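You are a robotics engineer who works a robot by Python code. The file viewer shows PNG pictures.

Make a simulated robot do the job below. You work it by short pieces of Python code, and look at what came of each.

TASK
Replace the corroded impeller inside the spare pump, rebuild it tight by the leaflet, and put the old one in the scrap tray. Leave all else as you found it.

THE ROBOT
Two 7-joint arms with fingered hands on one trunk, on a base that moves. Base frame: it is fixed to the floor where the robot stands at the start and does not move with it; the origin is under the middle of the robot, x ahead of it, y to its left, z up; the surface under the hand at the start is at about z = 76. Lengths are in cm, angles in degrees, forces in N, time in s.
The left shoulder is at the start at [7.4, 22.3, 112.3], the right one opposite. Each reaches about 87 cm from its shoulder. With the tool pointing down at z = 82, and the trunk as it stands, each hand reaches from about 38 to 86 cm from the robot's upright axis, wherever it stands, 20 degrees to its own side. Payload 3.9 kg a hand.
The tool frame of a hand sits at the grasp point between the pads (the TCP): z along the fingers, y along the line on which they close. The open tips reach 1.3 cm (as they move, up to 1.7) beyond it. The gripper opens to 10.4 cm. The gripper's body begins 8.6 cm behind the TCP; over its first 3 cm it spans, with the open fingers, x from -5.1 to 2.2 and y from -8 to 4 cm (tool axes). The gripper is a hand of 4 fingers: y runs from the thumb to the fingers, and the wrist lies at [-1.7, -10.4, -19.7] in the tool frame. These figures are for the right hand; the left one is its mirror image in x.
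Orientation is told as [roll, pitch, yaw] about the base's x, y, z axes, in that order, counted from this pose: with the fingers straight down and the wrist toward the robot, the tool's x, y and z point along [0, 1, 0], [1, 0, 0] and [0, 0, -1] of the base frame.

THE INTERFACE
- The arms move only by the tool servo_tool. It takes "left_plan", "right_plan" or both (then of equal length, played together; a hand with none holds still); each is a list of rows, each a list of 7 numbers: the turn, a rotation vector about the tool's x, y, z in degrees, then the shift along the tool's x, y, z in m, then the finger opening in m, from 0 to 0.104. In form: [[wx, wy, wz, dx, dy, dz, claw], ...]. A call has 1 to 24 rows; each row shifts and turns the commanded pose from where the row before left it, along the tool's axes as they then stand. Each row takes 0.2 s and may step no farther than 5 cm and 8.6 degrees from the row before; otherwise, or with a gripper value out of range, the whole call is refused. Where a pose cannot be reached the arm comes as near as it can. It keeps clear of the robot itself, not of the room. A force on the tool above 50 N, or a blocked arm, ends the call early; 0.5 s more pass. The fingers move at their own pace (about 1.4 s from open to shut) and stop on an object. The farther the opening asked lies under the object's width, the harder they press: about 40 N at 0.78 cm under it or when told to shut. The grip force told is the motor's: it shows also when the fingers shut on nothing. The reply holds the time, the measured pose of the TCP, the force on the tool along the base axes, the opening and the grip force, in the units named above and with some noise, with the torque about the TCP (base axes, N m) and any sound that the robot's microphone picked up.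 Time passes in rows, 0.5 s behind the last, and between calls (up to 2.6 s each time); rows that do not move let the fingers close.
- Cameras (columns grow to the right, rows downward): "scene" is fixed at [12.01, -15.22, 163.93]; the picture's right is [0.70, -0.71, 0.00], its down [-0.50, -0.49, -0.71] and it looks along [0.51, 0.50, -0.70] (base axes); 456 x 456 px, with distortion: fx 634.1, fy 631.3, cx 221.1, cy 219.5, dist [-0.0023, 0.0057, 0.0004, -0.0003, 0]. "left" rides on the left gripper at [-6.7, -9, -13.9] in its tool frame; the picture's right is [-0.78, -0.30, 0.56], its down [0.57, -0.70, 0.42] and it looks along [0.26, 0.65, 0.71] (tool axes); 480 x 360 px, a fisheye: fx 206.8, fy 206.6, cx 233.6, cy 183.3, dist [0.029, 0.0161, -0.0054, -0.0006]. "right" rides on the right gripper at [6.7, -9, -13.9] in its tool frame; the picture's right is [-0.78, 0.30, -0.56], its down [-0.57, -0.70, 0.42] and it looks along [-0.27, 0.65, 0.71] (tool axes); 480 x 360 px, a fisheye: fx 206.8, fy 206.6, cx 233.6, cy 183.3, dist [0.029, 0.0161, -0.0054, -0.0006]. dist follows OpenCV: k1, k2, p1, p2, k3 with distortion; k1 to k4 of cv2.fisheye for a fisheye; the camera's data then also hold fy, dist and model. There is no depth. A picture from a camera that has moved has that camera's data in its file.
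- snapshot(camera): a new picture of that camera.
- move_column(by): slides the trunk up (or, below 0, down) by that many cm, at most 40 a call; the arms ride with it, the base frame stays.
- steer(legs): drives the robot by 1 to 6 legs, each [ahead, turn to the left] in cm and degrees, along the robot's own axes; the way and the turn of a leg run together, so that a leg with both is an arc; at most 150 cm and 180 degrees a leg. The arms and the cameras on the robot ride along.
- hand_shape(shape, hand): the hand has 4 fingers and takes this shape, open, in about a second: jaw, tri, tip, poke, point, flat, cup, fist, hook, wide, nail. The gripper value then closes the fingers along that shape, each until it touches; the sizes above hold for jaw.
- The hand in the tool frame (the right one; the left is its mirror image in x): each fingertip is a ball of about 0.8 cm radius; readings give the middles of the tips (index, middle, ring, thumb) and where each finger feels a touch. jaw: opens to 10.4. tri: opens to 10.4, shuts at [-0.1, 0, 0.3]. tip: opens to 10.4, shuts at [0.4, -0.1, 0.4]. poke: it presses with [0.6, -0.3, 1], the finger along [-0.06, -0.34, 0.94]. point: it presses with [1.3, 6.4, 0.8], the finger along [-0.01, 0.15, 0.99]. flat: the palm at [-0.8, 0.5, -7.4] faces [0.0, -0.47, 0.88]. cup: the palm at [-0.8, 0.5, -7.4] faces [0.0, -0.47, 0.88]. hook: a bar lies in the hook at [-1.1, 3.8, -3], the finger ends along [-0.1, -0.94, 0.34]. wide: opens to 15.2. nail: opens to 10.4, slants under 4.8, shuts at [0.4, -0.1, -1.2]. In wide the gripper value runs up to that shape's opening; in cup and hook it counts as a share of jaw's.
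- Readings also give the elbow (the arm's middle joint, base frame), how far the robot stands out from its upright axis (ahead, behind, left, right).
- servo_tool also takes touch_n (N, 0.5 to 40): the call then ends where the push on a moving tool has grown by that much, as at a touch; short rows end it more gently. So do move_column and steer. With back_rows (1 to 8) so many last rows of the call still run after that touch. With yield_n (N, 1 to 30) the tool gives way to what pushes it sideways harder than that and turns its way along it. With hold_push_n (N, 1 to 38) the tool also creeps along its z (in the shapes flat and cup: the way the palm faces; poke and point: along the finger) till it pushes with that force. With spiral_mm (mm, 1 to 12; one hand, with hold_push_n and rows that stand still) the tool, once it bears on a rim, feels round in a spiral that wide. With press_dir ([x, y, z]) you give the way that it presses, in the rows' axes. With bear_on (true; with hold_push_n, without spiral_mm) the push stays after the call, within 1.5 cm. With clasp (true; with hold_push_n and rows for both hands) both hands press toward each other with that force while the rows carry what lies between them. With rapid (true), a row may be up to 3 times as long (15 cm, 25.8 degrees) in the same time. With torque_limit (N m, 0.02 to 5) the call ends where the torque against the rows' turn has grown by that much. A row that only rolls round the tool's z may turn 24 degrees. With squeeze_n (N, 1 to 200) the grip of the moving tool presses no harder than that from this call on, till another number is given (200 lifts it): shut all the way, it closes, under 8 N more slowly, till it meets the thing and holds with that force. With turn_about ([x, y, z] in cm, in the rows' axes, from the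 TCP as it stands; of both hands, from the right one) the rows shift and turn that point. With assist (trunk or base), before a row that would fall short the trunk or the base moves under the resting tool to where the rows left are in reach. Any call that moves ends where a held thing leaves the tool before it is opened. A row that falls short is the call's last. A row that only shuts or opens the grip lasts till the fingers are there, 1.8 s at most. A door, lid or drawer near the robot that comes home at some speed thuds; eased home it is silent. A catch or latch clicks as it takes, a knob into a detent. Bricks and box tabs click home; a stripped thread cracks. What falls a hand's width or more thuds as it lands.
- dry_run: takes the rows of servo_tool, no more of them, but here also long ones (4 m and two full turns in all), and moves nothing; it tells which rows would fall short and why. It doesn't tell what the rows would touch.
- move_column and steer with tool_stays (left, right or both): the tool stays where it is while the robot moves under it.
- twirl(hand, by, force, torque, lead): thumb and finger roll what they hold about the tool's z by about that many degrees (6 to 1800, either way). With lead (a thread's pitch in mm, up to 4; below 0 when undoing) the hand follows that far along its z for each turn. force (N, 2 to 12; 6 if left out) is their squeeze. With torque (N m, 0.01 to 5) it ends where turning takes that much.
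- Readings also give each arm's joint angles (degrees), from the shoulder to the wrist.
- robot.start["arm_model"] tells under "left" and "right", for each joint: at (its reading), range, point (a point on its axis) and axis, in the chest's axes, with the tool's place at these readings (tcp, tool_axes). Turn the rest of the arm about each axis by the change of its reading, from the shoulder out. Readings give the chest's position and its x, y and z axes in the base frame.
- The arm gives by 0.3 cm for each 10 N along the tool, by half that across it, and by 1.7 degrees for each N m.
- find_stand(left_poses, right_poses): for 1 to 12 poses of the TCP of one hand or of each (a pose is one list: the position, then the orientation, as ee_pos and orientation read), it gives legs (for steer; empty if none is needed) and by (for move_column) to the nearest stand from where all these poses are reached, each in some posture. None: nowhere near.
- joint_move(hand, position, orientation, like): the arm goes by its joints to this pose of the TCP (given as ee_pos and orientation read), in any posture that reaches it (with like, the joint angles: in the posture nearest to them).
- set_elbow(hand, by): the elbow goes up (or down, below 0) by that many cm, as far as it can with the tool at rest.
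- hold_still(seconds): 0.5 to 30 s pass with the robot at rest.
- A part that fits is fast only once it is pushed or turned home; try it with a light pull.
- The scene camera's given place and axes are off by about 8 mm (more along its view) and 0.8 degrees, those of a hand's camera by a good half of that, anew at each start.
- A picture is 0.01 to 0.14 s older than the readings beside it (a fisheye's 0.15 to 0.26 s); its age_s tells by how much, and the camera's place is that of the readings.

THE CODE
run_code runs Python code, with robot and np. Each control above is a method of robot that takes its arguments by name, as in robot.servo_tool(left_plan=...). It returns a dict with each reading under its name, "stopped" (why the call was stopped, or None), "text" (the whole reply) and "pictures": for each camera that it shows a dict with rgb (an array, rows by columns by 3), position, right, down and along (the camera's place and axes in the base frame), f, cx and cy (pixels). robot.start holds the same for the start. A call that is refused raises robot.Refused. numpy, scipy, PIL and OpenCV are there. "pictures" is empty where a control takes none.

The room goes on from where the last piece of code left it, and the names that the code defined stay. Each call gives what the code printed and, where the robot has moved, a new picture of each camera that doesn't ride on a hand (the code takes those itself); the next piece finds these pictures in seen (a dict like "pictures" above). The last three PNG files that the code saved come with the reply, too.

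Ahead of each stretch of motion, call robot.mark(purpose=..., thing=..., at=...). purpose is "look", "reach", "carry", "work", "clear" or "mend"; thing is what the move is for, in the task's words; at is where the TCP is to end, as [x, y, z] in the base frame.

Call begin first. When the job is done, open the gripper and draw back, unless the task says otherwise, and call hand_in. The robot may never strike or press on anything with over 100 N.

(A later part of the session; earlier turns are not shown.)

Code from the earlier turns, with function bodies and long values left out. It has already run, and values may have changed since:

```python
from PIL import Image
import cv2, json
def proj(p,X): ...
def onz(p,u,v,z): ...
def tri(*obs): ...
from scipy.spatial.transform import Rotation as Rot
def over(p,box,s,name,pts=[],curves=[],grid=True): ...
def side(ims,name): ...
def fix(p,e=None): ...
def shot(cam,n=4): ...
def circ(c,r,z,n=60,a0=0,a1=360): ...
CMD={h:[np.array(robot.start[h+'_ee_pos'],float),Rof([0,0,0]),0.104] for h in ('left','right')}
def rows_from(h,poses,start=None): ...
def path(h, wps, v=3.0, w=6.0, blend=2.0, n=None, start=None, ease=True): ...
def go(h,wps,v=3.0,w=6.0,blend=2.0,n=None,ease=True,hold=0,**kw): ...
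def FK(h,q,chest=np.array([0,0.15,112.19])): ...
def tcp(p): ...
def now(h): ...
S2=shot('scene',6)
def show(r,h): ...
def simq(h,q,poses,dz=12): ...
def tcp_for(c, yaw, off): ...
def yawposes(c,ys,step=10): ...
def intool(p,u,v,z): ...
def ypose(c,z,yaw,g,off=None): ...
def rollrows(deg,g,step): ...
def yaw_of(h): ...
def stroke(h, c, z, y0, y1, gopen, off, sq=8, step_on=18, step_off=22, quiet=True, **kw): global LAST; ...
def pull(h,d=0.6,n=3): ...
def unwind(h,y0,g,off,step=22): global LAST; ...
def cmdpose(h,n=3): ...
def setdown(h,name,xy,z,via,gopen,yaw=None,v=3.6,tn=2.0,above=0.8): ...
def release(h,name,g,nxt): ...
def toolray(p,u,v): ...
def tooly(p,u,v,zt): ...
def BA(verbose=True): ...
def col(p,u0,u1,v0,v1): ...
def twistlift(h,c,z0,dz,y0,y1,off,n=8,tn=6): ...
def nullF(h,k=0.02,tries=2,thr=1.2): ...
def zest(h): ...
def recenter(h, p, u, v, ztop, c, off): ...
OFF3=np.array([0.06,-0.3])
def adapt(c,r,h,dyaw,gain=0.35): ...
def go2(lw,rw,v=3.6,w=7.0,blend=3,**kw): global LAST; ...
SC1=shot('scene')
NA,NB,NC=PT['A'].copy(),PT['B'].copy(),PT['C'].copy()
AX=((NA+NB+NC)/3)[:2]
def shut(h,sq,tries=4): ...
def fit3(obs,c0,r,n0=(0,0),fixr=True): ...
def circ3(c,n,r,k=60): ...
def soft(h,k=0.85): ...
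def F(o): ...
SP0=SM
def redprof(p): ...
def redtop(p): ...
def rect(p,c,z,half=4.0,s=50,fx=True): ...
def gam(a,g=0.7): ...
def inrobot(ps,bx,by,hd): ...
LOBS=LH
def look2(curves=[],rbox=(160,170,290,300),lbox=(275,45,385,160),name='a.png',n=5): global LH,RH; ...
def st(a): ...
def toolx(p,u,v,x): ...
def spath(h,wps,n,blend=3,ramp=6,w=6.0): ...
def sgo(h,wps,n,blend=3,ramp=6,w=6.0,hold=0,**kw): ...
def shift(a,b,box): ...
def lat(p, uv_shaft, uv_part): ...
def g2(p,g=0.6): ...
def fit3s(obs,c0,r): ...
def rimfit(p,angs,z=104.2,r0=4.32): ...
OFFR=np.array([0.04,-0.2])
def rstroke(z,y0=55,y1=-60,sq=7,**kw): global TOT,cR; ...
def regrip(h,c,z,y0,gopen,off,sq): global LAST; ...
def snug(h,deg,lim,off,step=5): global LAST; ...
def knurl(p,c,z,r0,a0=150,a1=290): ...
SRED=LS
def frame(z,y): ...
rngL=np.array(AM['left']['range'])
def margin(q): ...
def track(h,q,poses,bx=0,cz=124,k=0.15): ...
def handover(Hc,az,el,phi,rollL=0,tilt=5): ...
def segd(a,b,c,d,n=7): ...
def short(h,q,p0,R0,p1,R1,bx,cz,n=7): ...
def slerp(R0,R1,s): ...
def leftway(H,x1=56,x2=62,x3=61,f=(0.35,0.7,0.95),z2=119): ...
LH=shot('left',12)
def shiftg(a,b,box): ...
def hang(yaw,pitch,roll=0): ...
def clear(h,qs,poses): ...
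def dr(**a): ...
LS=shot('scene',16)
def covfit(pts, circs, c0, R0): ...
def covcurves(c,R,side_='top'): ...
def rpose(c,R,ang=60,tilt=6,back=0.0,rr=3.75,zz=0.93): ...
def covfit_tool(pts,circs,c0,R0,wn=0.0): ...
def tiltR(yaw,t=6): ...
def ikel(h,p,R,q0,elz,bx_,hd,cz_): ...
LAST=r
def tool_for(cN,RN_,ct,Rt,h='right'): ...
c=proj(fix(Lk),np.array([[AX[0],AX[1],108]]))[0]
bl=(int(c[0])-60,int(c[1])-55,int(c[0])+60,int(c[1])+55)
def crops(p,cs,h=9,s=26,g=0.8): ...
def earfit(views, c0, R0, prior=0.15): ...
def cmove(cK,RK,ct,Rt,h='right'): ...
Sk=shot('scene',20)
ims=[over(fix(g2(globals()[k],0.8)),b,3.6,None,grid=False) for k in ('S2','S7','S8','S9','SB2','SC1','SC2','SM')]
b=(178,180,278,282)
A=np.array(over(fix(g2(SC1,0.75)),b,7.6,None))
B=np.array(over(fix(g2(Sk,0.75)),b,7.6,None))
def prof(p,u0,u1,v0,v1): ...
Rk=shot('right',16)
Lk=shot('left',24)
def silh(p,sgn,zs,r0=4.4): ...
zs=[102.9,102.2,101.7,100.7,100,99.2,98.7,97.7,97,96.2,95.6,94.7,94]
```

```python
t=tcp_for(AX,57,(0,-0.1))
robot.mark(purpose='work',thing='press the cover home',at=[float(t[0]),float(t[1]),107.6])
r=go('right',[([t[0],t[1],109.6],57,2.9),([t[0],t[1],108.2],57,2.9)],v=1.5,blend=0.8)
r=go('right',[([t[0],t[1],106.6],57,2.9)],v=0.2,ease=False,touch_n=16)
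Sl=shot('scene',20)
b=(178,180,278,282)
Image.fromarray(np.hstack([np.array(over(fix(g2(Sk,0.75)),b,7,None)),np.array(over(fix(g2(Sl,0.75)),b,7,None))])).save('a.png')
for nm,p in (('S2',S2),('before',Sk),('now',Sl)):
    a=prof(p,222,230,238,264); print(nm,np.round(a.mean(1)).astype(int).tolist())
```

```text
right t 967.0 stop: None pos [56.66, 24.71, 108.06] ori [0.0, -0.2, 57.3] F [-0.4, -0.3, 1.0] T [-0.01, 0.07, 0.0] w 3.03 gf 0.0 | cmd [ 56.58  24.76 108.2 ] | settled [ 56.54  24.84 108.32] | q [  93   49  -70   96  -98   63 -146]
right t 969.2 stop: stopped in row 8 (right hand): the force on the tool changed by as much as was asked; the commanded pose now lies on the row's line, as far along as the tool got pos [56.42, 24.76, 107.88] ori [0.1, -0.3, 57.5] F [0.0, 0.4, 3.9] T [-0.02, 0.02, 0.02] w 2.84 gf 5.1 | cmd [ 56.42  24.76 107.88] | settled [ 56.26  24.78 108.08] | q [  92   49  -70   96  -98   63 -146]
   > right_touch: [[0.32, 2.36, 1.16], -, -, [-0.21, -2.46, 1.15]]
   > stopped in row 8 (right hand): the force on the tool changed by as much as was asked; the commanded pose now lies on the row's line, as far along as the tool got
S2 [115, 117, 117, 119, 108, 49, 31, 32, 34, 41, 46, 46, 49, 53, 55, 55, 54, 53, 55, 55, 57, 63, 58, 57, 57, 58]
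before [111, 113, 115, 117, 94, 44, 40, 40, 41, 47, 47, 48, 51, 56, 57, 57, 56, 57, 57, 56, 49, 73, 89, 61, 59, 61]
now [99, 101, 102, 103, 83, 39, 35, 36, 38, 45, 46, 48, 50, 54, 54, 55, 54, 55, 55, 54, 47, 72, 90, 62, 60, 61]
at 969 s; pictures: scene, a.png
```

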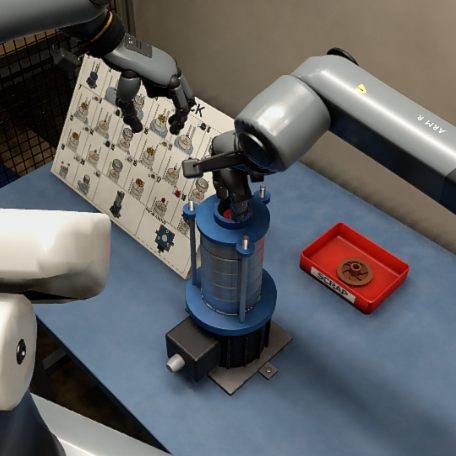

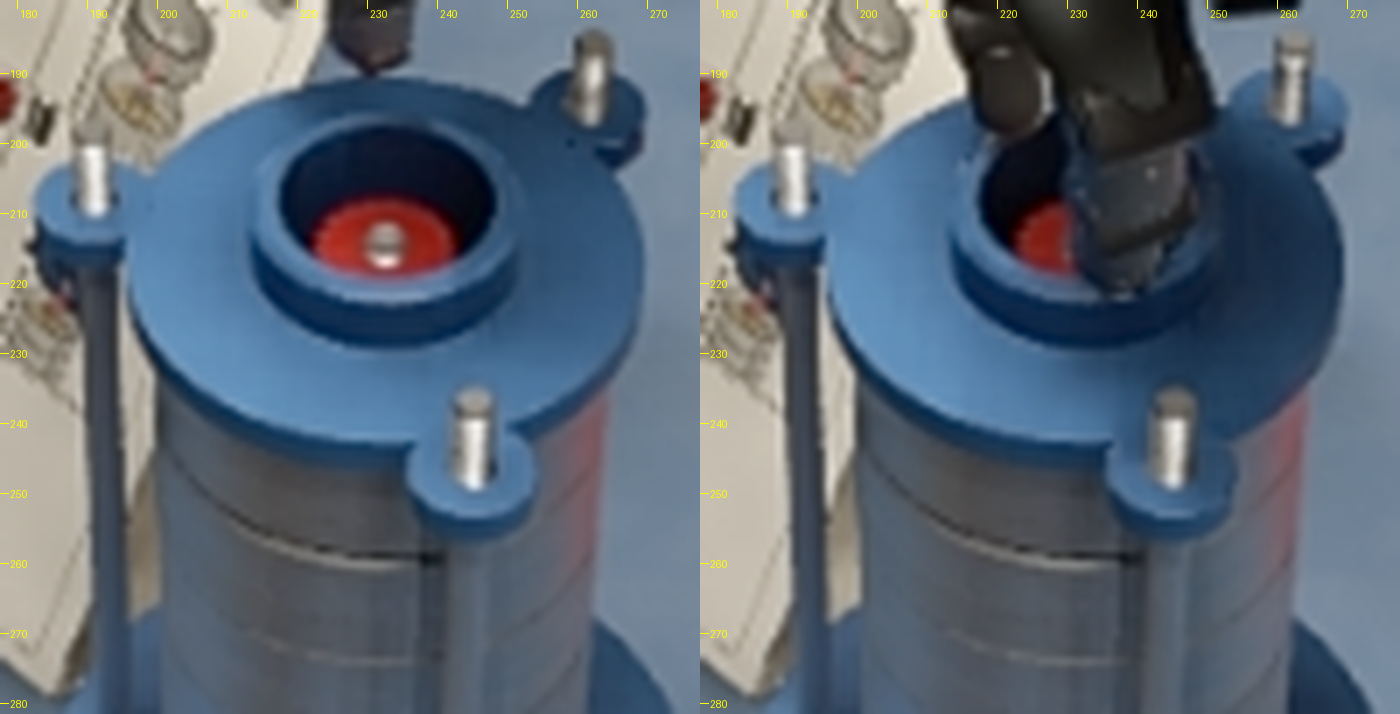

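```python
SCOV=Sk
def seq(h,q0,poses,bx_,hd,cz_): return track(h,q0,inrobot(poses,bx_,0,hd),-0.2,cz_)
qN=np.array([11.4,81.1,41.7,118.6,88.5,-107.9,26.0])
RNGS={'A':(NA,(80,-12)),'B':(NB,(5,-86)),'C':(NC,(-34,-128))}
for bx_,hd,cz_ in [(9.3,20,118),(9.3,20,126),(9.3,20,132),(0.2,0,124),(9.3,0,126)]:
    print('stand',bx_,hd,cz_)
    for k,(c_,(y0,y1)) in RNGS.items():
        p0,R0,_=FK('left',qN,np.array([0,0,cz_])); Rz=Rot.from_euler('z',hd,degrees=True).as_matrix(); st=[Rz@p0+[bx_,0,0],Rz@R0,0]
        ym=(y0+y1)/2; ps=path('left',[(ypose(c_,106.6,ym,0,OFF3)[0],ym)],n=8,start=st)
        ps2=[ypose(c_,106.6,y,0,OFF3) for y in list(np.linspace(ym,y0,5))+list(np.linspace(y0,y1,9))]
        q,e,pts=seq('left',qN,ps+ps2,bx_,hd,cz_); print('  ',k,np.round(q[12]).astype(int),np.round(q[-1]).astype(int),'margin',int(min(margin(x) for x in q[8:])),'err',round(e,1))
```

```text
stand 9.3 20 118
   A [-39 167  55 115 106 -79 133] [-43 138  52 126  97 -34  39] margin -20 err 5.7
   B [ 66  58 -53 136  57 -89  72] [ 66  54 -42 111 112 -81 -37] margin 7 err 0.0
   C [ 64  54 -45 110  80 -71  11] [  82   29  -46   60  113 -115  -90] margin 0 err 0.0
stand 9.3 20 126
   A [ 25 113  -7 150  79 -63 114] [ 12 101   6 138  57 -76  50] margin -6 err 27.7
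   B [ 50  51 -55 135  38 -89  68] [ 59  53 -47 112 105 -76 -41] margin 8 err 0.0
   C [ 54  50 -46 111  70 -67   9] [  75   28  -49   62  109 -109  -94] margin 5 err 0.0
stand 9.3 20 132
   A [  49   40  -58  117   34 -125  126] [ 47  74 -59 131  50 -54  44] margin -9 err 0.0
   B [ 38  45 -55 131  25 -87  63] [ 54  51 -51 111 100 -72 -44] margin 12 err 0.0
   C [ 47  46 -46 108  63 -64   6] [  71   26  -52   60  105 -105  -99] margin 9 err 0.0
stand 0.2 0 124
   A [  50   65  -45  119   53 -124  129] [ 36 100 -40 130  72 -49  42] margin -9 err 0.0
   B [ 37  69 -36 133  46 -86  68] [ 44  68 -28 108 107 -79 -42] margin 10 err 0.0
   C [ 41  66 -29 107  75 -68   7] [  70   44  -39   55  105 -114  -97] margin 0 err 0.0
stand 9.3 0 126
   A [  36   74  -38  139   57 -126  139] [ 20 130 -38 147  62 -23  60] margin -10 err 0.0
   B [ 18  73 -26 150  40 -88  73] [ 22  76 -14 128 108 -74 -38] margin -6 err 0.0
   C [ 19  74 -15 127  73 -65  13] [  50   58  -30   90  112 -109  -83] margin 6 err 0.0
at 969 s; pictures: none, as the robot has not moved
```

```python
soft('left'); soft('right')
lw=[([52,48,110],-10,3.8),([42,57,108],10,3.8),([45,62,96],25,3.8)]
rw=[([56.4,24.8,111.5],57,2.9),([55,10,110],40,3.5),([50,-12,100],20,4.0)]
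n_=16; pl=path('left',lw,3.6,7,3,n=n_); pr=path('right',rw,3.6,7,2,n=n_)
a=dict(left_plan=rows_from('left',pl),right_plan=rows_from('right',pr)); print(dr(**a))
print(np.round(simq('left',LAST['left_joint angles'],inrobot(pl,9.3,0,20),dz=5.8)[3::4]).astype(int))
assert dr(**a)=='ok'
robot.mark(purpose='reach',thing='first thumb nut',at=[51.1,66.6,77.3])
r=robot.servo_tool(**a); LAST=r; CMD['left']=list(pl[-1]); CMD['right']=list(pr[-1]); show(r,'left'); show(r,'right'); print(r['left_elbow'])
LH=shot('left',24); LS=shot('scene',24)
c=proj(fix(LH),np.array([[51,67,77.0]]))[0]; print(c); bl=(int(c[0])-45,int(c[1])-45,int(c[0])+45,int(c[1])+45)
side([over(fix(g2(LH,0.9)),bl,8,None),over(fix(g2(LS,0.8)),(0,195,75,270),9.6,None)],'a.png')
```

```text
right hand would fall short: row 13, 14, 15, 16 (row 13: joint 4 at its end (1 is at the shoulder); short by 1
[[-49 132  54  98 132 -46 -18]
 [-38 111  45 114 106 -50   9]
 [-42 101  41 117  88 -50  22]
 [-51 116  29 110  77 -30  44]]
Traceback (most recent call last):
  File "code204", line 7, in <module>
    assert dr(**a)=='ok'
           ^^^^^^^^^^^^^
AssertionError
at 969 s; pictures: scene
```

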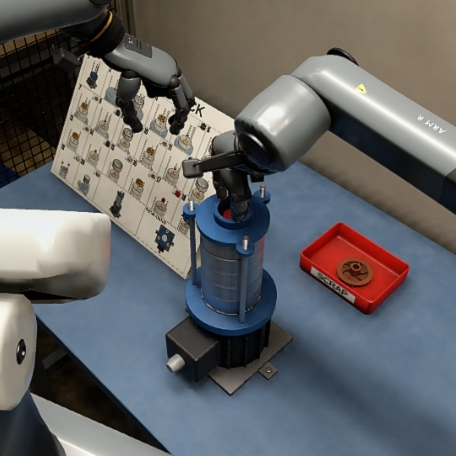

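```python
lw=[([52,48,110],-10,3.8),([43,58,107],10,3.8)]
rw=[([56.4,24.8,111.5],57,2.9),([59,10,110],40,3.5),([64,-10,100],20,4.0)]
n_=15; pl=path('left',lw,3.6,7,3,n=n_); pr=path('right',rw,3.6,7,2,n=n_)
a=dict(left_plan=rows_from('left',pl),right_plan=rows_from('right',pr)); print(dr(**a))
assert dr(**a)=='ok'
robot.mark(purpose='reach',thing='first thumb nut',at=[51.1,66.6,77.3])
r=robot.servo_tool(**a); LAST=r; CMD['left']=list(pl[-1]); CMD['right']=list(pr[-1]); show(r,'left'); show(r,'right'); print(r['left_elbow'])
if r['left_elbow'][2]>116:
    r=robot.set_elbow(hand='left',by=112-r['left_elbow'][2]); LAST=r; show(r,'left'); print(r['left_elbow'])
LH=shot('left',24); LS=shot('scene',24)
c=proj(fix(LH),np.array([[51,67,77.0]]))[0]; print(c); bl=(int(c[0])-45,int(c[1])-45,int(c[0])+45,int(c[1])+45)
side([over(fix(g2(LH,0.9)),bl,8,None),over(fix(g2(LS,0.8)),(0,195,75,270),9.6,None)],'a.png')
```

```text
ok
left t 972.6 stop: None pos [43.17, 57.93, 107.09] ori [0.3, 0.0, 10.2] F [-0.3, -0.5, 1.2] T [-0.02, 0.0, 0.01] w 3.73 gf 0.0 | cmd [ 43.  58. 107.] | settled [ 43.26  58.04 107.1 ] | q [-36 101  42 115  94 -55  15]
right t 972.6 stop: None pos [64.18, -10.05, 99.62] ori [-0.2, -0.3, 19.8] F [0.2, -0.1, -0.1] T [-0.01, 0.01, 0.0] w 3.91 gf 0.1 | cmd [ 64. -10. 100.] | settled [63.94 -9.95 99.74] | q [  68  109  -71  126 -102   48 -136]
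[-1.59, 49.9, 124.61]
left t 974.1 stop: None pos [43.11, 57.85, 107.08] ori [0.3, 0.0, 10.2] F [-0.3, -0.3, 0.3] T [0.01, -0.03, -0.01] w 3.73 gf 0.0 | cmd [ 43.  58. 107.] | settled [ 43.22  58.   107.02] | q [  0  77  20 117  78 -77  13]
[1.03, 50.79, 112.35]
[268.17 242.36]
at 974 s; pictures: scene, a.png
```

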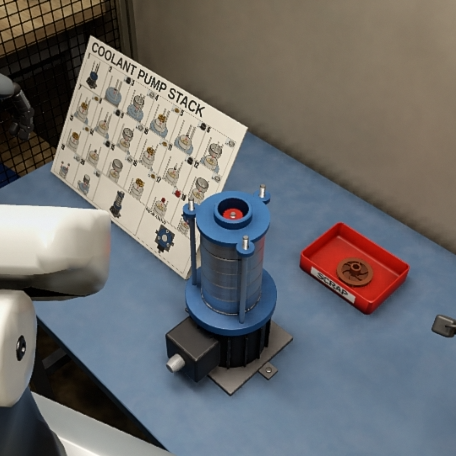

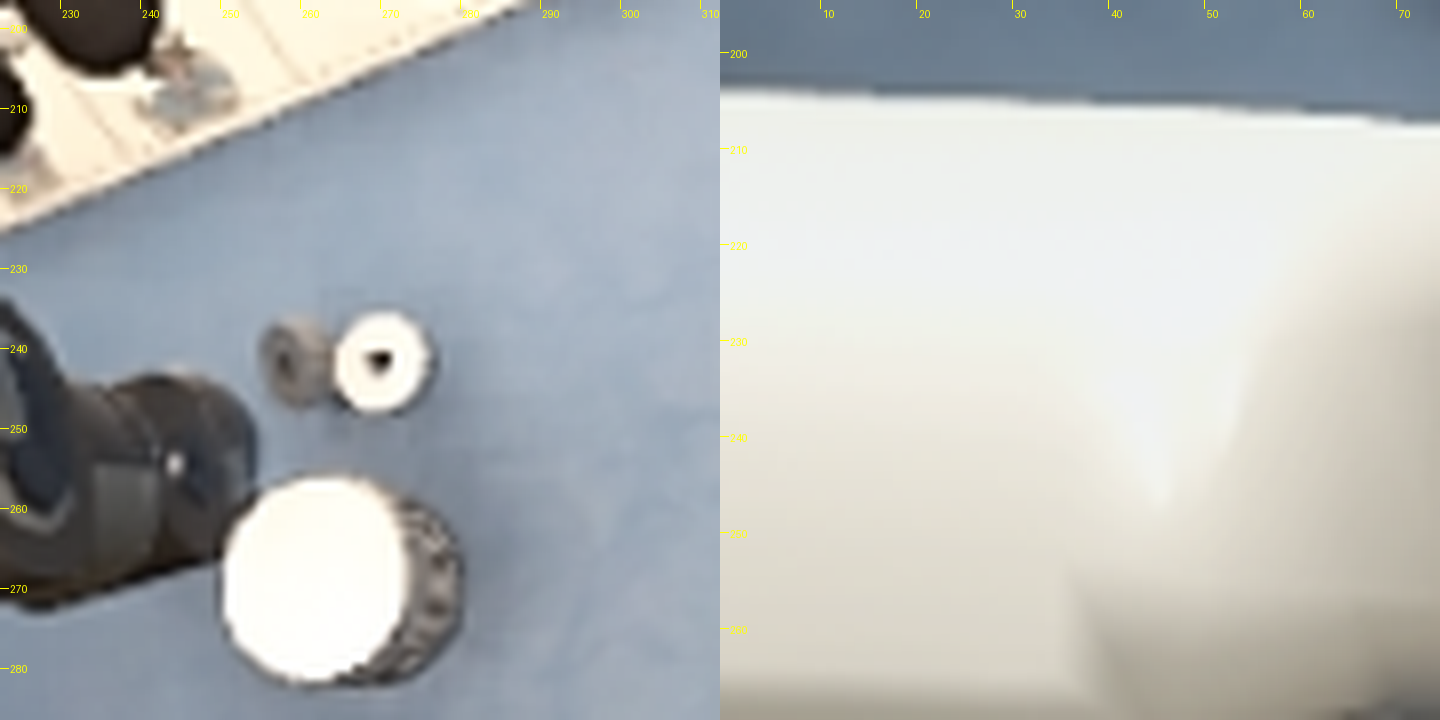

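```python
import inspect
P1=shot('left',4); S=shot('scene',3)
Image.fromarray(P1['rgb']).resize((960,720),Image.LANCZOS).save('a.png')
Image.fromarray(S['rgb']).resize((912,912),Image.LANCZOS).save('b.png')
over(g2(P1,0.7),(220,190,320,290),9,'c.png')
print(now('left'),CMD['left'])
```

```text
(array([ 43.22,  58.  , 107.02]), array([[-0.18,  0.98,  0.  ],
       [ 0.98,  0.18,  0.  ],
       [ 0.  ,  0.  , -1.  ]])) [array([ 43.,  58., 107.]), array([[-0.17,  0.98,  0.  ],
       [ 0.98,  0.17,  0.  ],
       [ 0.  , -0.  , -1.  ]]), 0.038]
at 974 s; pictures: a.png, b.png, c.png
```

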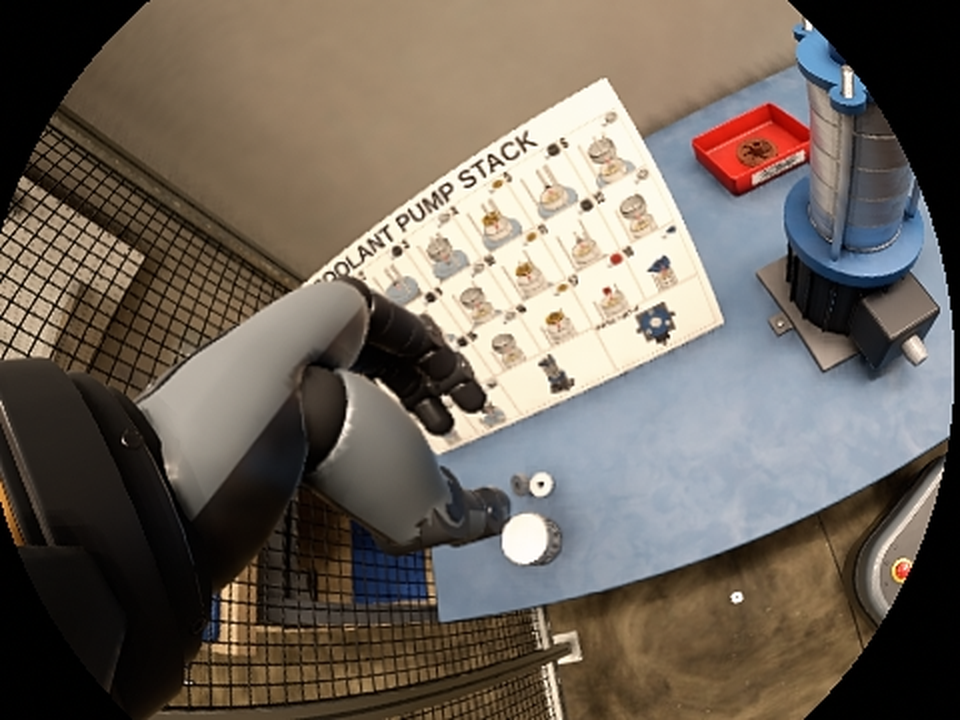

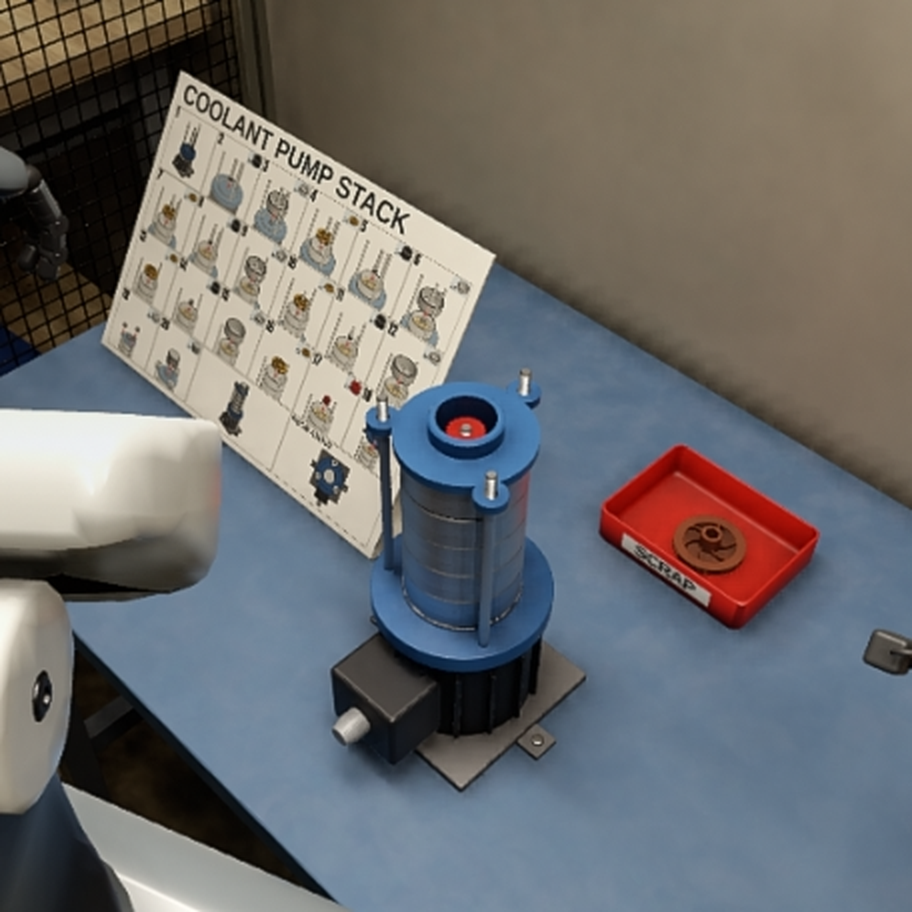

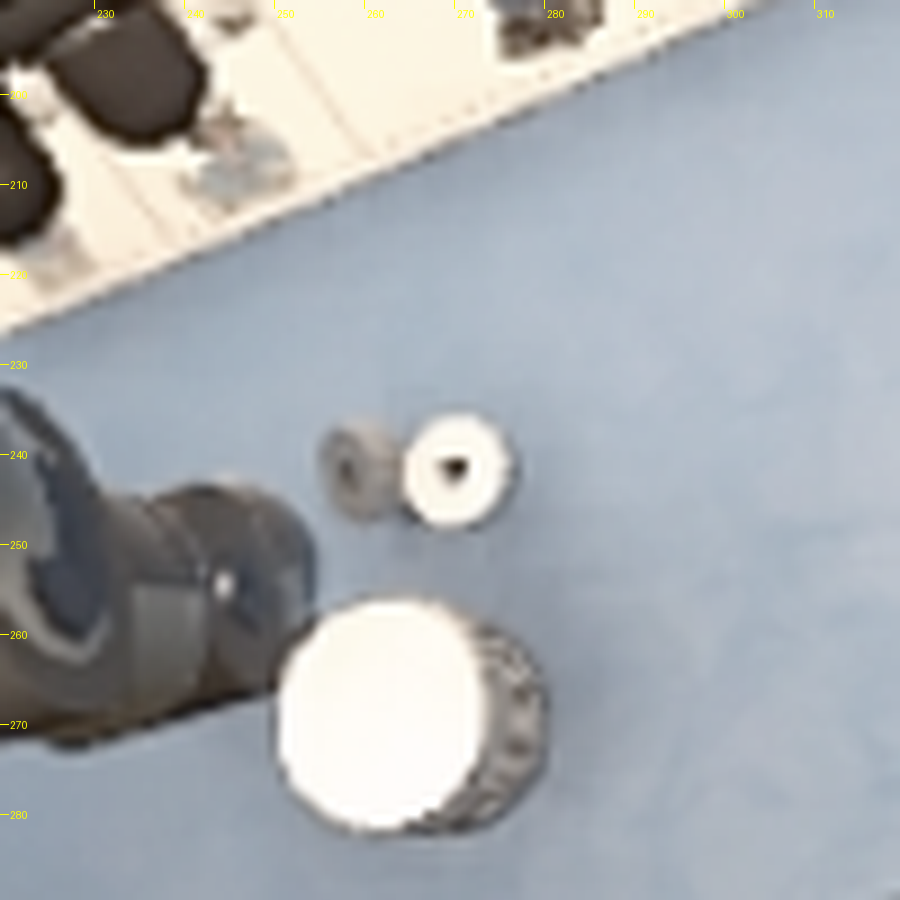

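```python
print(onz(fix(P1),270,241.5,77.25), onz(fix(P1),258.2,242,77.3), onz(fix(P1),261.8,268.8,79.75))
wps=[([48.5,62.5,92],10,3.8),([50.9,64.0,83],10,3.8)]
ps=spath('left',wps,14)
q0=np.array(LAST['left_joint angles'])
print(q0, LAST['left_elbow'] if 'left_elbow' in LAST else [k for k in LAST if 'elbow' in k])
ps2=path('left',wps+[([50.9,64.0,77.3],10,3.8),([50.9,66.5,77.3],10,3.8)])
print(np.round(simq('left',q0,inrobot(ps2,9.4,0,20),dz=118-112.19)[::3]))
print(dr(left_plan=rows_from('left',ps2)))
print({k:LAST[k] for k in LAST if 'chest' in k or 'robot' in k or 'trunk' in k})
```

```text
[50.95 66.4  77.25] [51.89 69.37 77.3 ] [44.74 68.82 79.75]
[ -0.2  76.8  19.7 117.4  77.6 -77.3  13.4] [1.03, 50.79, 112.35]
[[ -1.  76.  19. 117.  77. -76.  13.]
 [  4.  72.   4. 109.  70. -67.   9.]
 [ 10.  65.  -8.  98.  64. -59.   4.]
 [ 15.  57. -16.  85.  60. -51.  -2.]
 [ 18.  54. -18.  75.  63. -48. -10.]]
ok
{'trunk travel left (down, up)': [-63.4, 30.6], 'robot x, y, heading': [9.52, -0.07, 20.2], 'chest position': [9.32, 0.06, 118.2], 'chest axes': [[0.939, 0.3438, -0.0002], [-0.3438, 0.939, 0.0], [0.0002, 0.0001, 1.0]]}
at 974 s; pictures: scene
```

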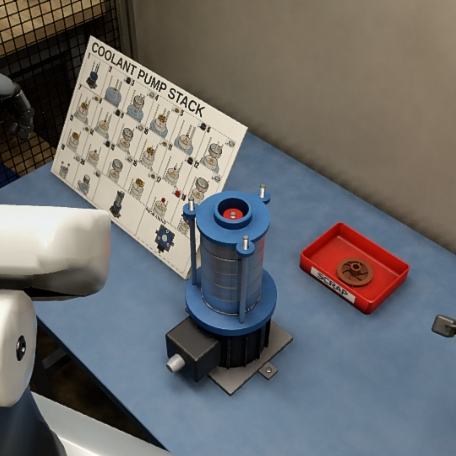

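```python
robot.mark(purpose='reach',thing='thumb nut',at=[50.9,66.4,77.3])
r=sgo('left',[([48.5,63,93],10,3.8),([51.0,65.6,83],10,3.8)],13,ramp=4)
P2=shot('left',5)
Image.fromarray(P2['rgb']).resize((960,720),Image.LANCZOS).save('a.png')
uv=proj(fix(P2),[[50.95,66.4,77.25],[51.9,69.3,77.3]]); print(uv)
u,v=uv.mean(0).astype(int)
over(g2(P2,0.8),(u-40,v-35,u+40,v+45),11,'c.png')
print(r['left_fingertips'])
```

```text
left t 977.1 stop: None pos [50.97, 65.3, 82.82] ori [0.2, 0.1, 10.2] F [0.1, -0.5, 0.4] T [0.0, 0.01, 0.0] w 3.73 gf 0.0 | cmd [51.  65.6 83. ] | settled [51.09 65.34 82.91] | q [ 17  59 -15  84  62 -53  -3]
[[254.69 243.19]
 [231.84 243.43]]
[[-0.91, 2.69, 0.36], [1.1, 2.63, 0.43], [3.02, -0.66, -5.4], [-0.03, -2.72, 0.32]]
at 977 s; pictures: scene, a.png, c.png
```

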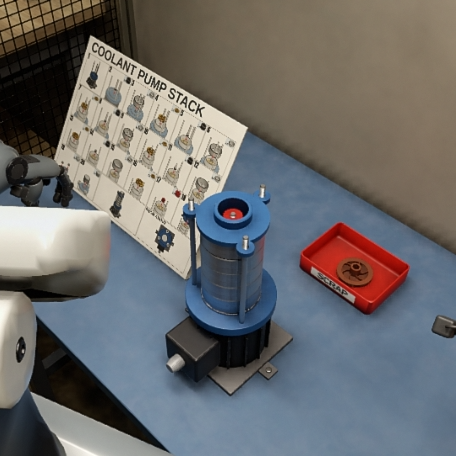

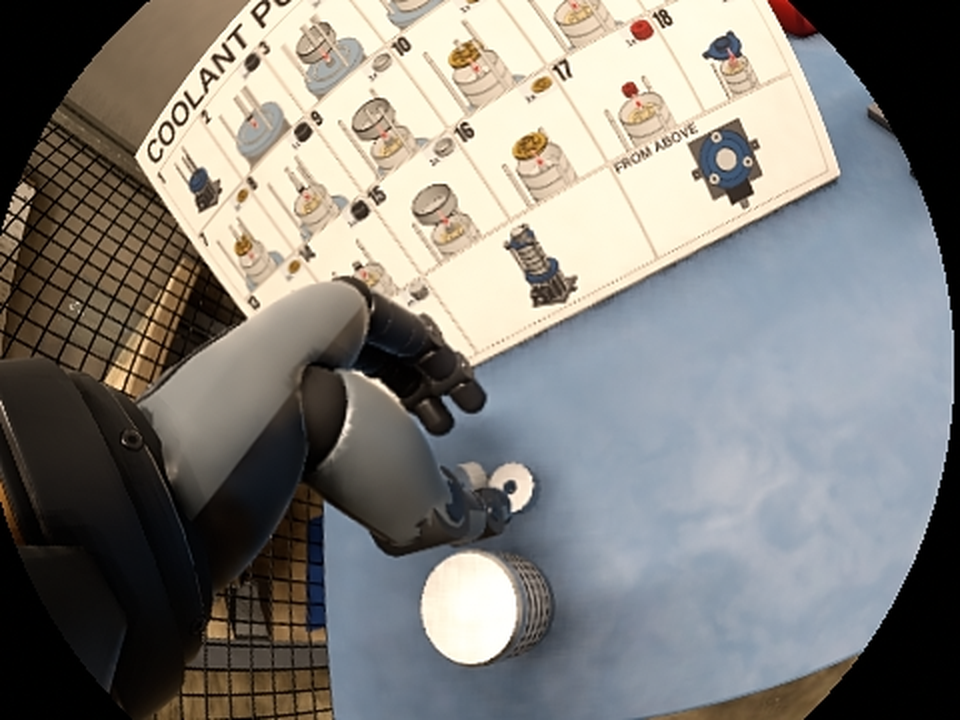

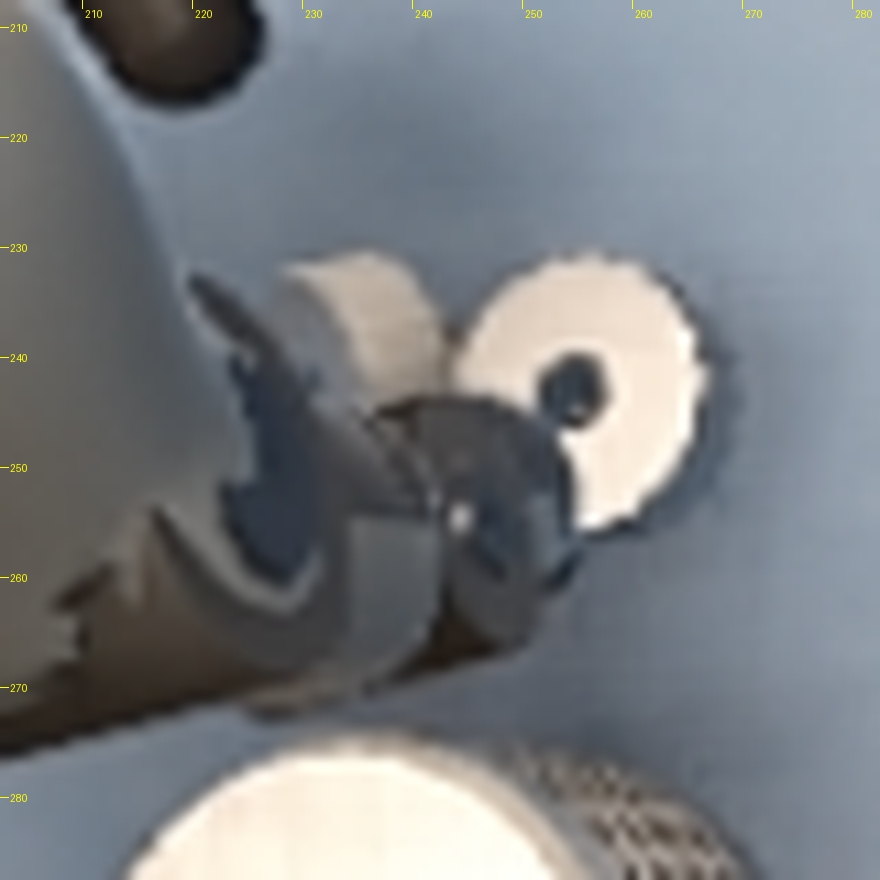

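```python
def onx(p,u,v,x=0):
    o,d=toolray(p,u,v); return o+d*(x-o[0])/d[0]
for uv in [(244,254),(236,256),(226,254),(212,245),(200,235),(185,215),(250,267),(238,270),(226,273),(192,277)]:
    print(uv,np.round(onx(P2,*uv),2),np.round(onx(P2,*uv,-0.9),2))
print(tri((fix(P1),270,241.5),(fix(P2),254.7,243)))
print(tri((fix(P1),258.2,242),(fix(P2),230.8,242.5)))
print(tri((fix(P1),261.8,268.8),(fix(P2),235.2,303.8)))
ims=[over(fix(g2(P2,0.8)),(200,265,290,345),8,None,pts=[[44.74,68.82,79.75]],curves=[circ([44.74,68.82],2.95,79.75),circ([44.74,68.82],2.95,75.95)]),
over(fix(g2(P2,0.8)),(215,215,285,275),10,None,curves=[circ([50.95,66.4],1.4,77.25)])]
side(ims,'c.png')
```

```text
(244, 254) [ 0.   -2.86 -0.09] [-0.9  -3.64 -1.98]
(236, 256) [ 0.   -3.27 -1.5 ] [-0.9 -4.  -3.2]
(226, 254) [ 0.   -3.33 -2.8 ] [-0.9  -4.06 -4.33]
(212, 245) [ 0.   -2.92 -4.17] [-0.9  -3.7  -5.52]
(200, 235) [ 0.   -2.44 -5.17] [-0.9  -3.28 -6.39]
(185, 215) [ 0.   -1.28 -6.23] [-0.9  -2.28 -7.31]
(250, 267) [ 0.   -4.01  0.11] [-0.9  -4.64 -1.81]
(238, 270) [ 0.   -4.46 -1.91] [-0.9  -5.04 -3.56]
(226, 273) [ 0.   -4.84 -3.53] [-0.9  -5.37 -4.96]
(192, 277) [ 0.   -5.41 -6.73] [-0.9  -5.86 -7.74]
(array([50.98, 66.42, 77.19]), [0.01, 0.01])
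(array([51.8 , 69.16, 77.75]), [0.07, 0.07])
(array([44.85, 69.11, 79.  ]), [0.07, 0.07])
at 977 s; pictures: c.png
```

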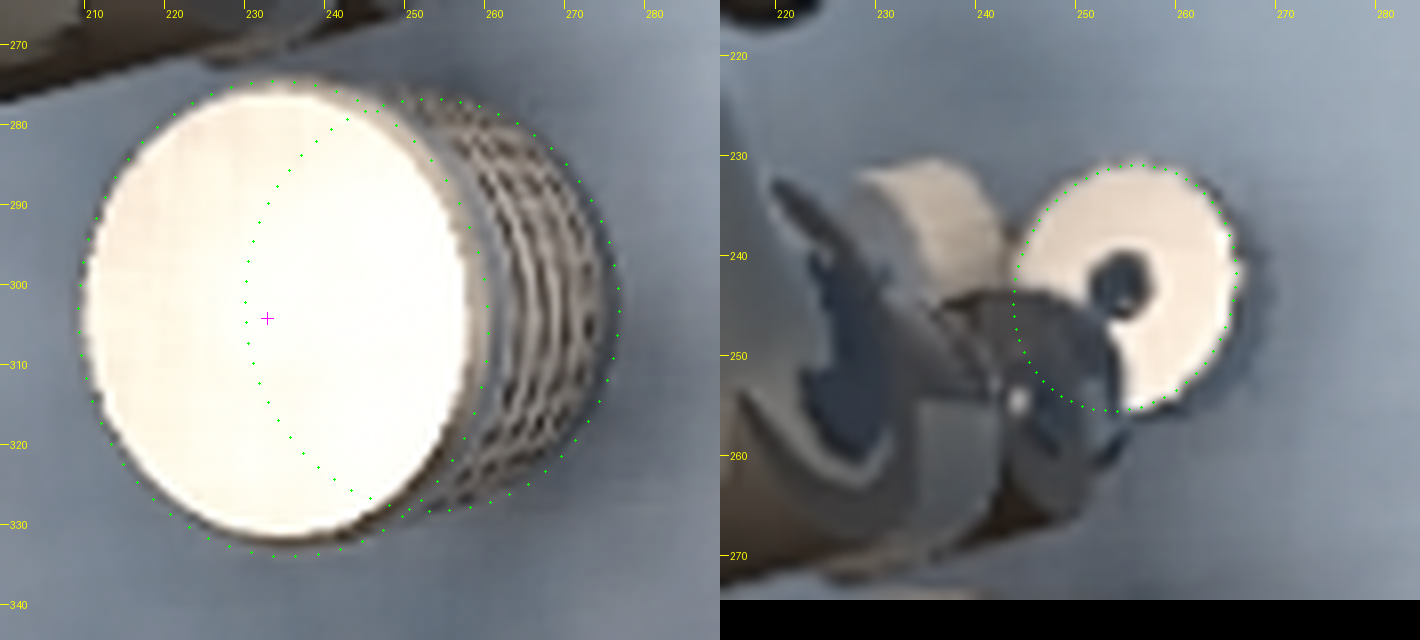

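```python
c1=np.array([50.97,66.41])
soft('left'); recenter('left',P2,254.7,243,77.2,c1,OFF3)
t=tcp_for(c1,5,OFF3); print(t)
r=go('left',[([t[0],t[1]-0.1,80.2],5,3.7)],v=1.2)
r=go('left',[([t[0],t[1]-0.1,77.25],5,3.7)],v=0.5,ease=False,touch_n=2.5)
P3=shot('left',4)
over(fix(g2(P3,0.8)),(180,180,300,300),8,'c.png',curves=[circ(c1,1.4,77.2)])
```

```text
in tool [1.05 0.07 5.67] tcp by sight [51.09 65.37] cmd [51.03 65.36 82.89] read [50.97, 65.3, 82.82]
[51.27 66.38]
left t 978.2 stop: None pos [51.03, 66.49, 80.37] ori [-0.2, 0.0, 4.8] F [0.1, -0.4, 0.1] T [0.01, 0.0, -0.02] w 3.73 gf 0.1 | cmd [51.27 66.28 80.2 ] | settled [51.14 66.5  80.28] | q [ 20  56 -16  76  69 -52 -16]
left t 979.9 stop: None pos [51.28, 66.57, 77.38] ori [-0.1, 0.0, 4.9] F [0.0, 0.0, -0.2] T [0.03, -0.03, 0.04] w 3.74 gf 0.0 | cmd [51.27 66.28 77.25] | settled [51.16 66.55 77.36] | q [ 21  54 -18  71  69 -50 -19]
at 980 s; pictures: scene, c.png
```

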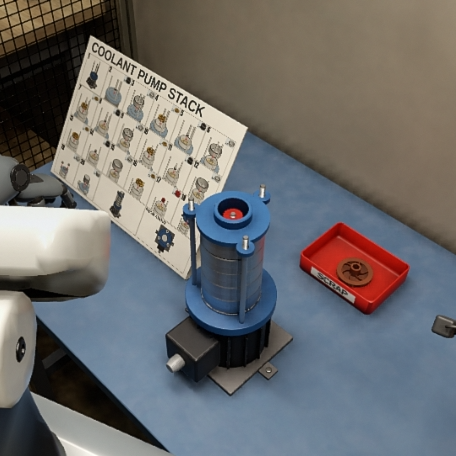

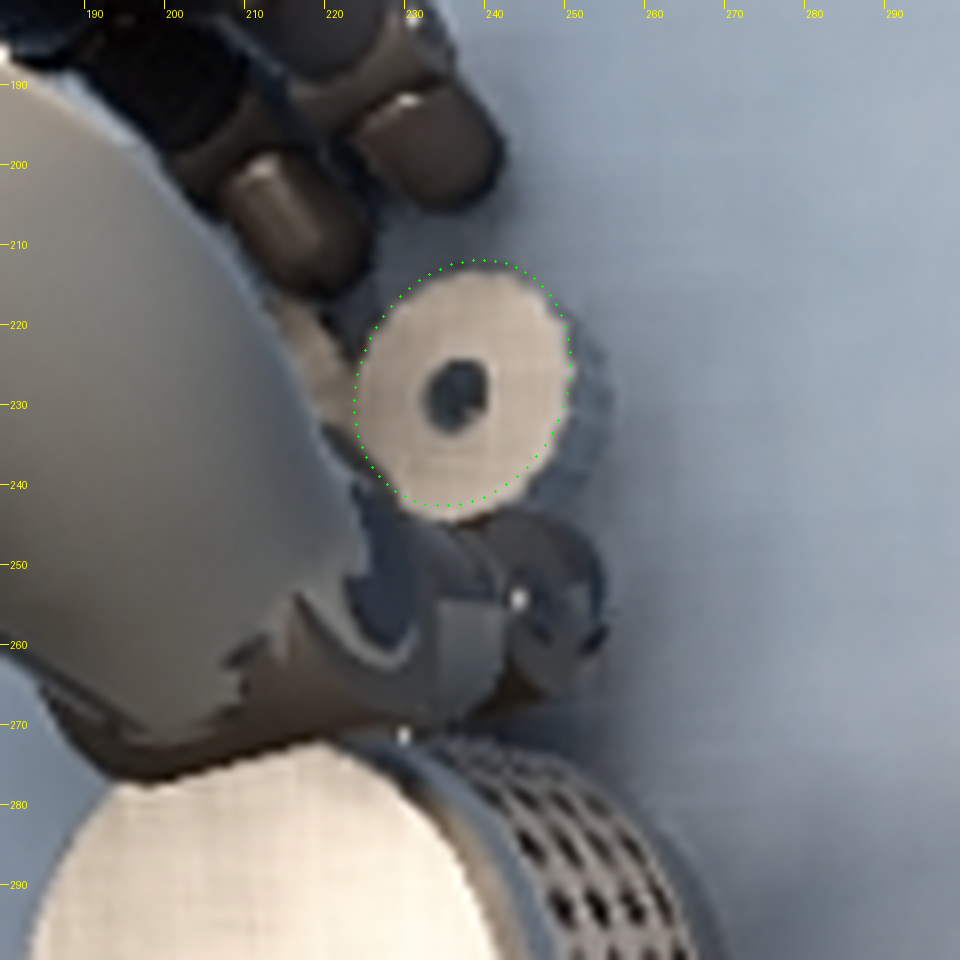

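```python
soft('left'); recenter('left',P3,236.5,229,77.2,c1,OFF3)
r=go('left',[([t[0],t[1],76.98],5,3.7)],v=0.15,ease=False,touch_n=2.0)
print(r.get('left_touch'))
r=shut('left',8)
P4=shot('left',4)
over(fix(g2(P4,0.8)),(180,180,300,300),8,'c.png',curves=[circ(c1,1.4,77.2)])
```

```text
in tool [-0.02 -0.34  0.17] tcp by sight [51.31 66.46] cmd [51.23 66.52 77.35] read [51.28, 66.57, 77.38]
left t 981.2 stop: stopped in row 3 (left hand): the force on the tool changed by as much as was asked; the commanded pose now lies on the row's line, as far along as the tool got pos [51.27, 66.43, 77.37] ori [-0.1, 0.0, 4.9] F [-0.2, -0.5, 0.1] T [0.0, 0.03, 0.0] w 3.87 gf 0.1 | cmd [51.27 66.43 77.37] | settled [51.29 66.37 77.26] | q [ 21  54 -18  71  68 -49 -19]
   > left_touch: [-, -, -, [-0.29, -3.24, 1.23]]
   > stopped in row 3 (left hand): the force on the tool changed by as much as was asked; the commanded pose now lies on the row's line, as far along as the tool got
[None, None, None, [-0.29, -3.24, 1.23]]
left t 985.3 stop: None pos [51.27, 66.45, 77.4] ori [-0.1, 0.1, 4.9] F [0.2, 0.3, 0.7] T [0.0, 0.05, 0.01] w 2.12 gf 5.4 | cmd [51.27 66.43 77.37] | settled [51.29 66.38 77.28] | q [ 21  54 -18  71  68 -49 -19]
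   > left_mean force: [-0.04, 0.52, 0.94]
   > left_touch: [[-0.64, 1.3, 0.41], [0.91, 1.12, 0.29], -, [-0.21, -1.51, 0.35]]
   tips [[-0.82, 1.87, 0.39], [1.12, 1.54, 0.34], [3.02, -0.56, -6.32], [-0.06, -2.0, 0.27]]
at 985 s; pictures: scene, c.png
```

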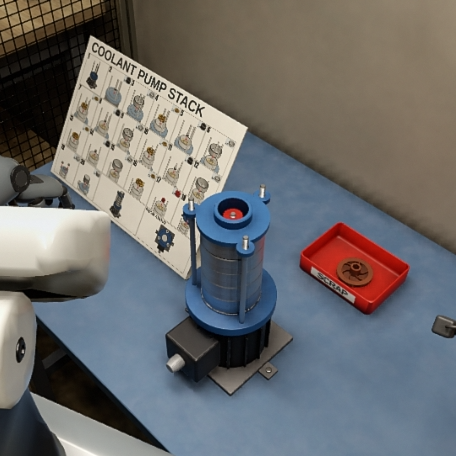

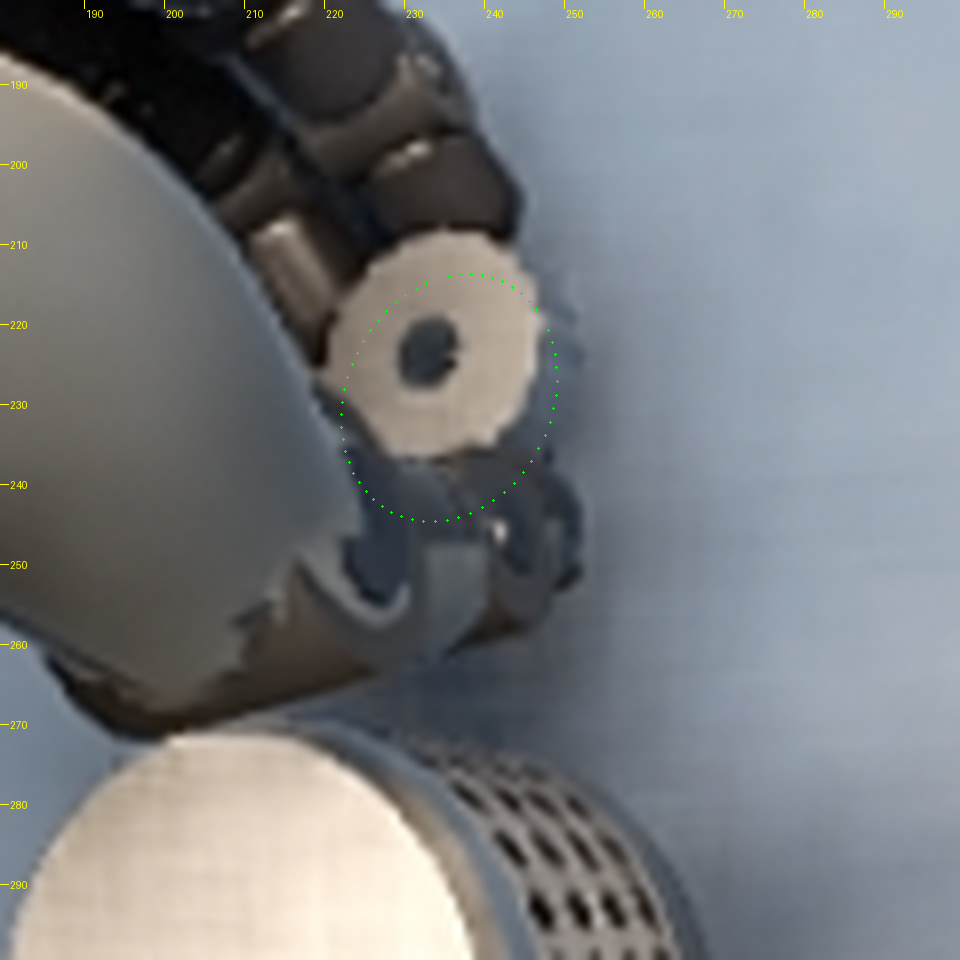

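```python
q0=np.array(LAST['left_joint angles'])
print(rngL.T)
def simcarry(rod,y0,y1,dzc,q0=q0,p0=None,via=None):
    st=[CMD['left'][0]+[0,0,dzc] if p0 is None else np.array(p0,float),CMD['left'][1],0]
    t=tcp_for(rod,y0,(0,0))
    via=via or [([st[0][0],st[0][1],max(84,st[0][2]+1)],None),([48,50,106],y0*0.5),([t[0]-2,t[1]+10,112.5],y0)]
    wps=via+[([t[0],t[1],111],y0),([t[0],t[1],106.6],y0)]
    ps=path('left',wps,start=st); n=len(ps)
    for k in range(4):
        ps+= [ypose(rod,106.6,y,0,OFFR) for y in np.linspace(y0,y1,7)[1:]]+[ypose(rod,106.6,y,0,OFFR) for y in np.linspace(y1,y0,7)[1:]]
    Q=simq('left',q0,inrobot(ps,9.4,0,20),dz=118.1+dzc-112.19)
    print('rod',rod[:2],'dz',dzc,'min margin carry',round(min(margin(q) for q in Q[:n]),1),'strokes',round(min(margin(q) for q in Q[n:]),1))
    print(np.round(Q[[n//3,2*n//3,n-1,n+5,-7,-1]]).astype(int))
for dzc in (0,10):
    simcarry(NB,5,-85,dzc); simcarry(NC,-38,-128,dzc); simcarry(NA,65,-10,dzc)
```

```text
[[ -66.  -23. -147.    2. -164. -115. -172.]
 [ 170.  147.  147.  144.  164.  115.  172.]]
rod [53.56 19.73] dz 0 min margin carry 7.6 strokes 8.0
[[ 10  72  -1 114  71 -69  10]
 [ 38  72 -16 135  70 -87  45]
 [ 59  52 -47 136  52 -96  69]
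 [ 59  47 -33 112 105 -89 -33]
 [ 60  49 -35 112 106 -87 -34]
 [ 62  54 -49 136  54 -93  70]]
rod [62.29 24.58] dz 0 min margin carry 28.8 strokes -4.3
[[  13   72   -1  108   82  -70   -9]
 [  47   63  -18  109   89  -84   -5]
 [  57   47  -35  109   76  -80    4]
 [  78   26  -37   61  105 -119  -88]
 [  79   26  -39   61  107 -119  -88]
 [  59   49  -38  109   78  -77    5]]
rod [53.73 29.71] dz 0 min margin carry -19.2 strokes -15.6
[[   9   68   -5  114   54  -70   30]
 [  48   62  -26  128   49 -119   87]
 [  58   43  -45  125   44 -131  109]
 [  43   62  -27  132   65  -83   36]
 [  43   63  -28  132   65  -82   37]
 [  59   44  -46  125   45 -130  110]]
rod [53.56 19.73] dz 10 min margin carry 5.4 strokes 9.7
[[  4  68  -4 119  62 -65  14]
 [ 28  62 -24 138  50 -85  47]
 [ 42  45 -51 134  31 -92  63]
 [ 51  48 -41 113  97 -80 -40]
 [ 52  50 -43 113  99 -78 -40]
 [ 45  48 -54 134  33 -89  66]]
rod [62.29 24.58] dz 10 min margin carry 27.8 strokes 3.2
[[   8   69   -4  112   80  -65  -12]
 [  40   57  -23  110   80  -77   -9]
 [  46   43  -38  109   66  -72    1]
 [  70   25  -43   62  101 -112  -94]
 [  71   25  -44   62  102 -111  -95]
 [  49   46  -42  109   68  -70    2]]
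rod [53.73 29.71] dz 10 min margin carry -14.7 strokes -10.1
[[   5   61   -8  118   41  -71   38]
 [  36   47  -30  126   26 -122   87]
 [  41   34  -47  121   19 -125  100]
 [  30   58  -33  131   49  -75   34]
 [  31   59  -34  131   50  -74   34]
 [  41   35  -47  121   20 -125  101]]
at 985 s; pictures: none, as the robot has not moved
```

```python
robot.mark(purpose='carry',thing='thumb nut',at=[53.56,19.73,106.6])
p=CMD['left'][0].copy()
r=go('left',[(p+[0,-0.3,1.0],),(p+[-0.3,-2.5,6],)],v=1.3,blend=0.8)
P5=shot('left',3)
over(fix(g2(P5,0.8)),(180,180,300,300),8,'c.png')
print(r['left_fingertips'])
```

```text
left t 987.0 stop: None pos [51.15, 63.99, 83.13] ori [-0.1, 0.0, 4.9] F [0.8, 0.1, 0.8] T [0.01, 0.0, 0.01] w 2.12 gf 5.4 | cmd [50.97 63.93 83.37] | settled [51.11 63.99 83.06] | q [ 16  59 -14  85  66 -54  -9]
   > left_touch: [[-0.72, 1.32, 0.4], [0.81, 1.08, 0.33], -, [-0.09, -1.33, 0.31]]
[[-0.82, 1.87, 0.39], [1.12, 1.54, 0.34], [3.02, -0.56, -6.32], [0.03, -1.92, 0.32]]
at 987 s; pictures: scene, c.png
```

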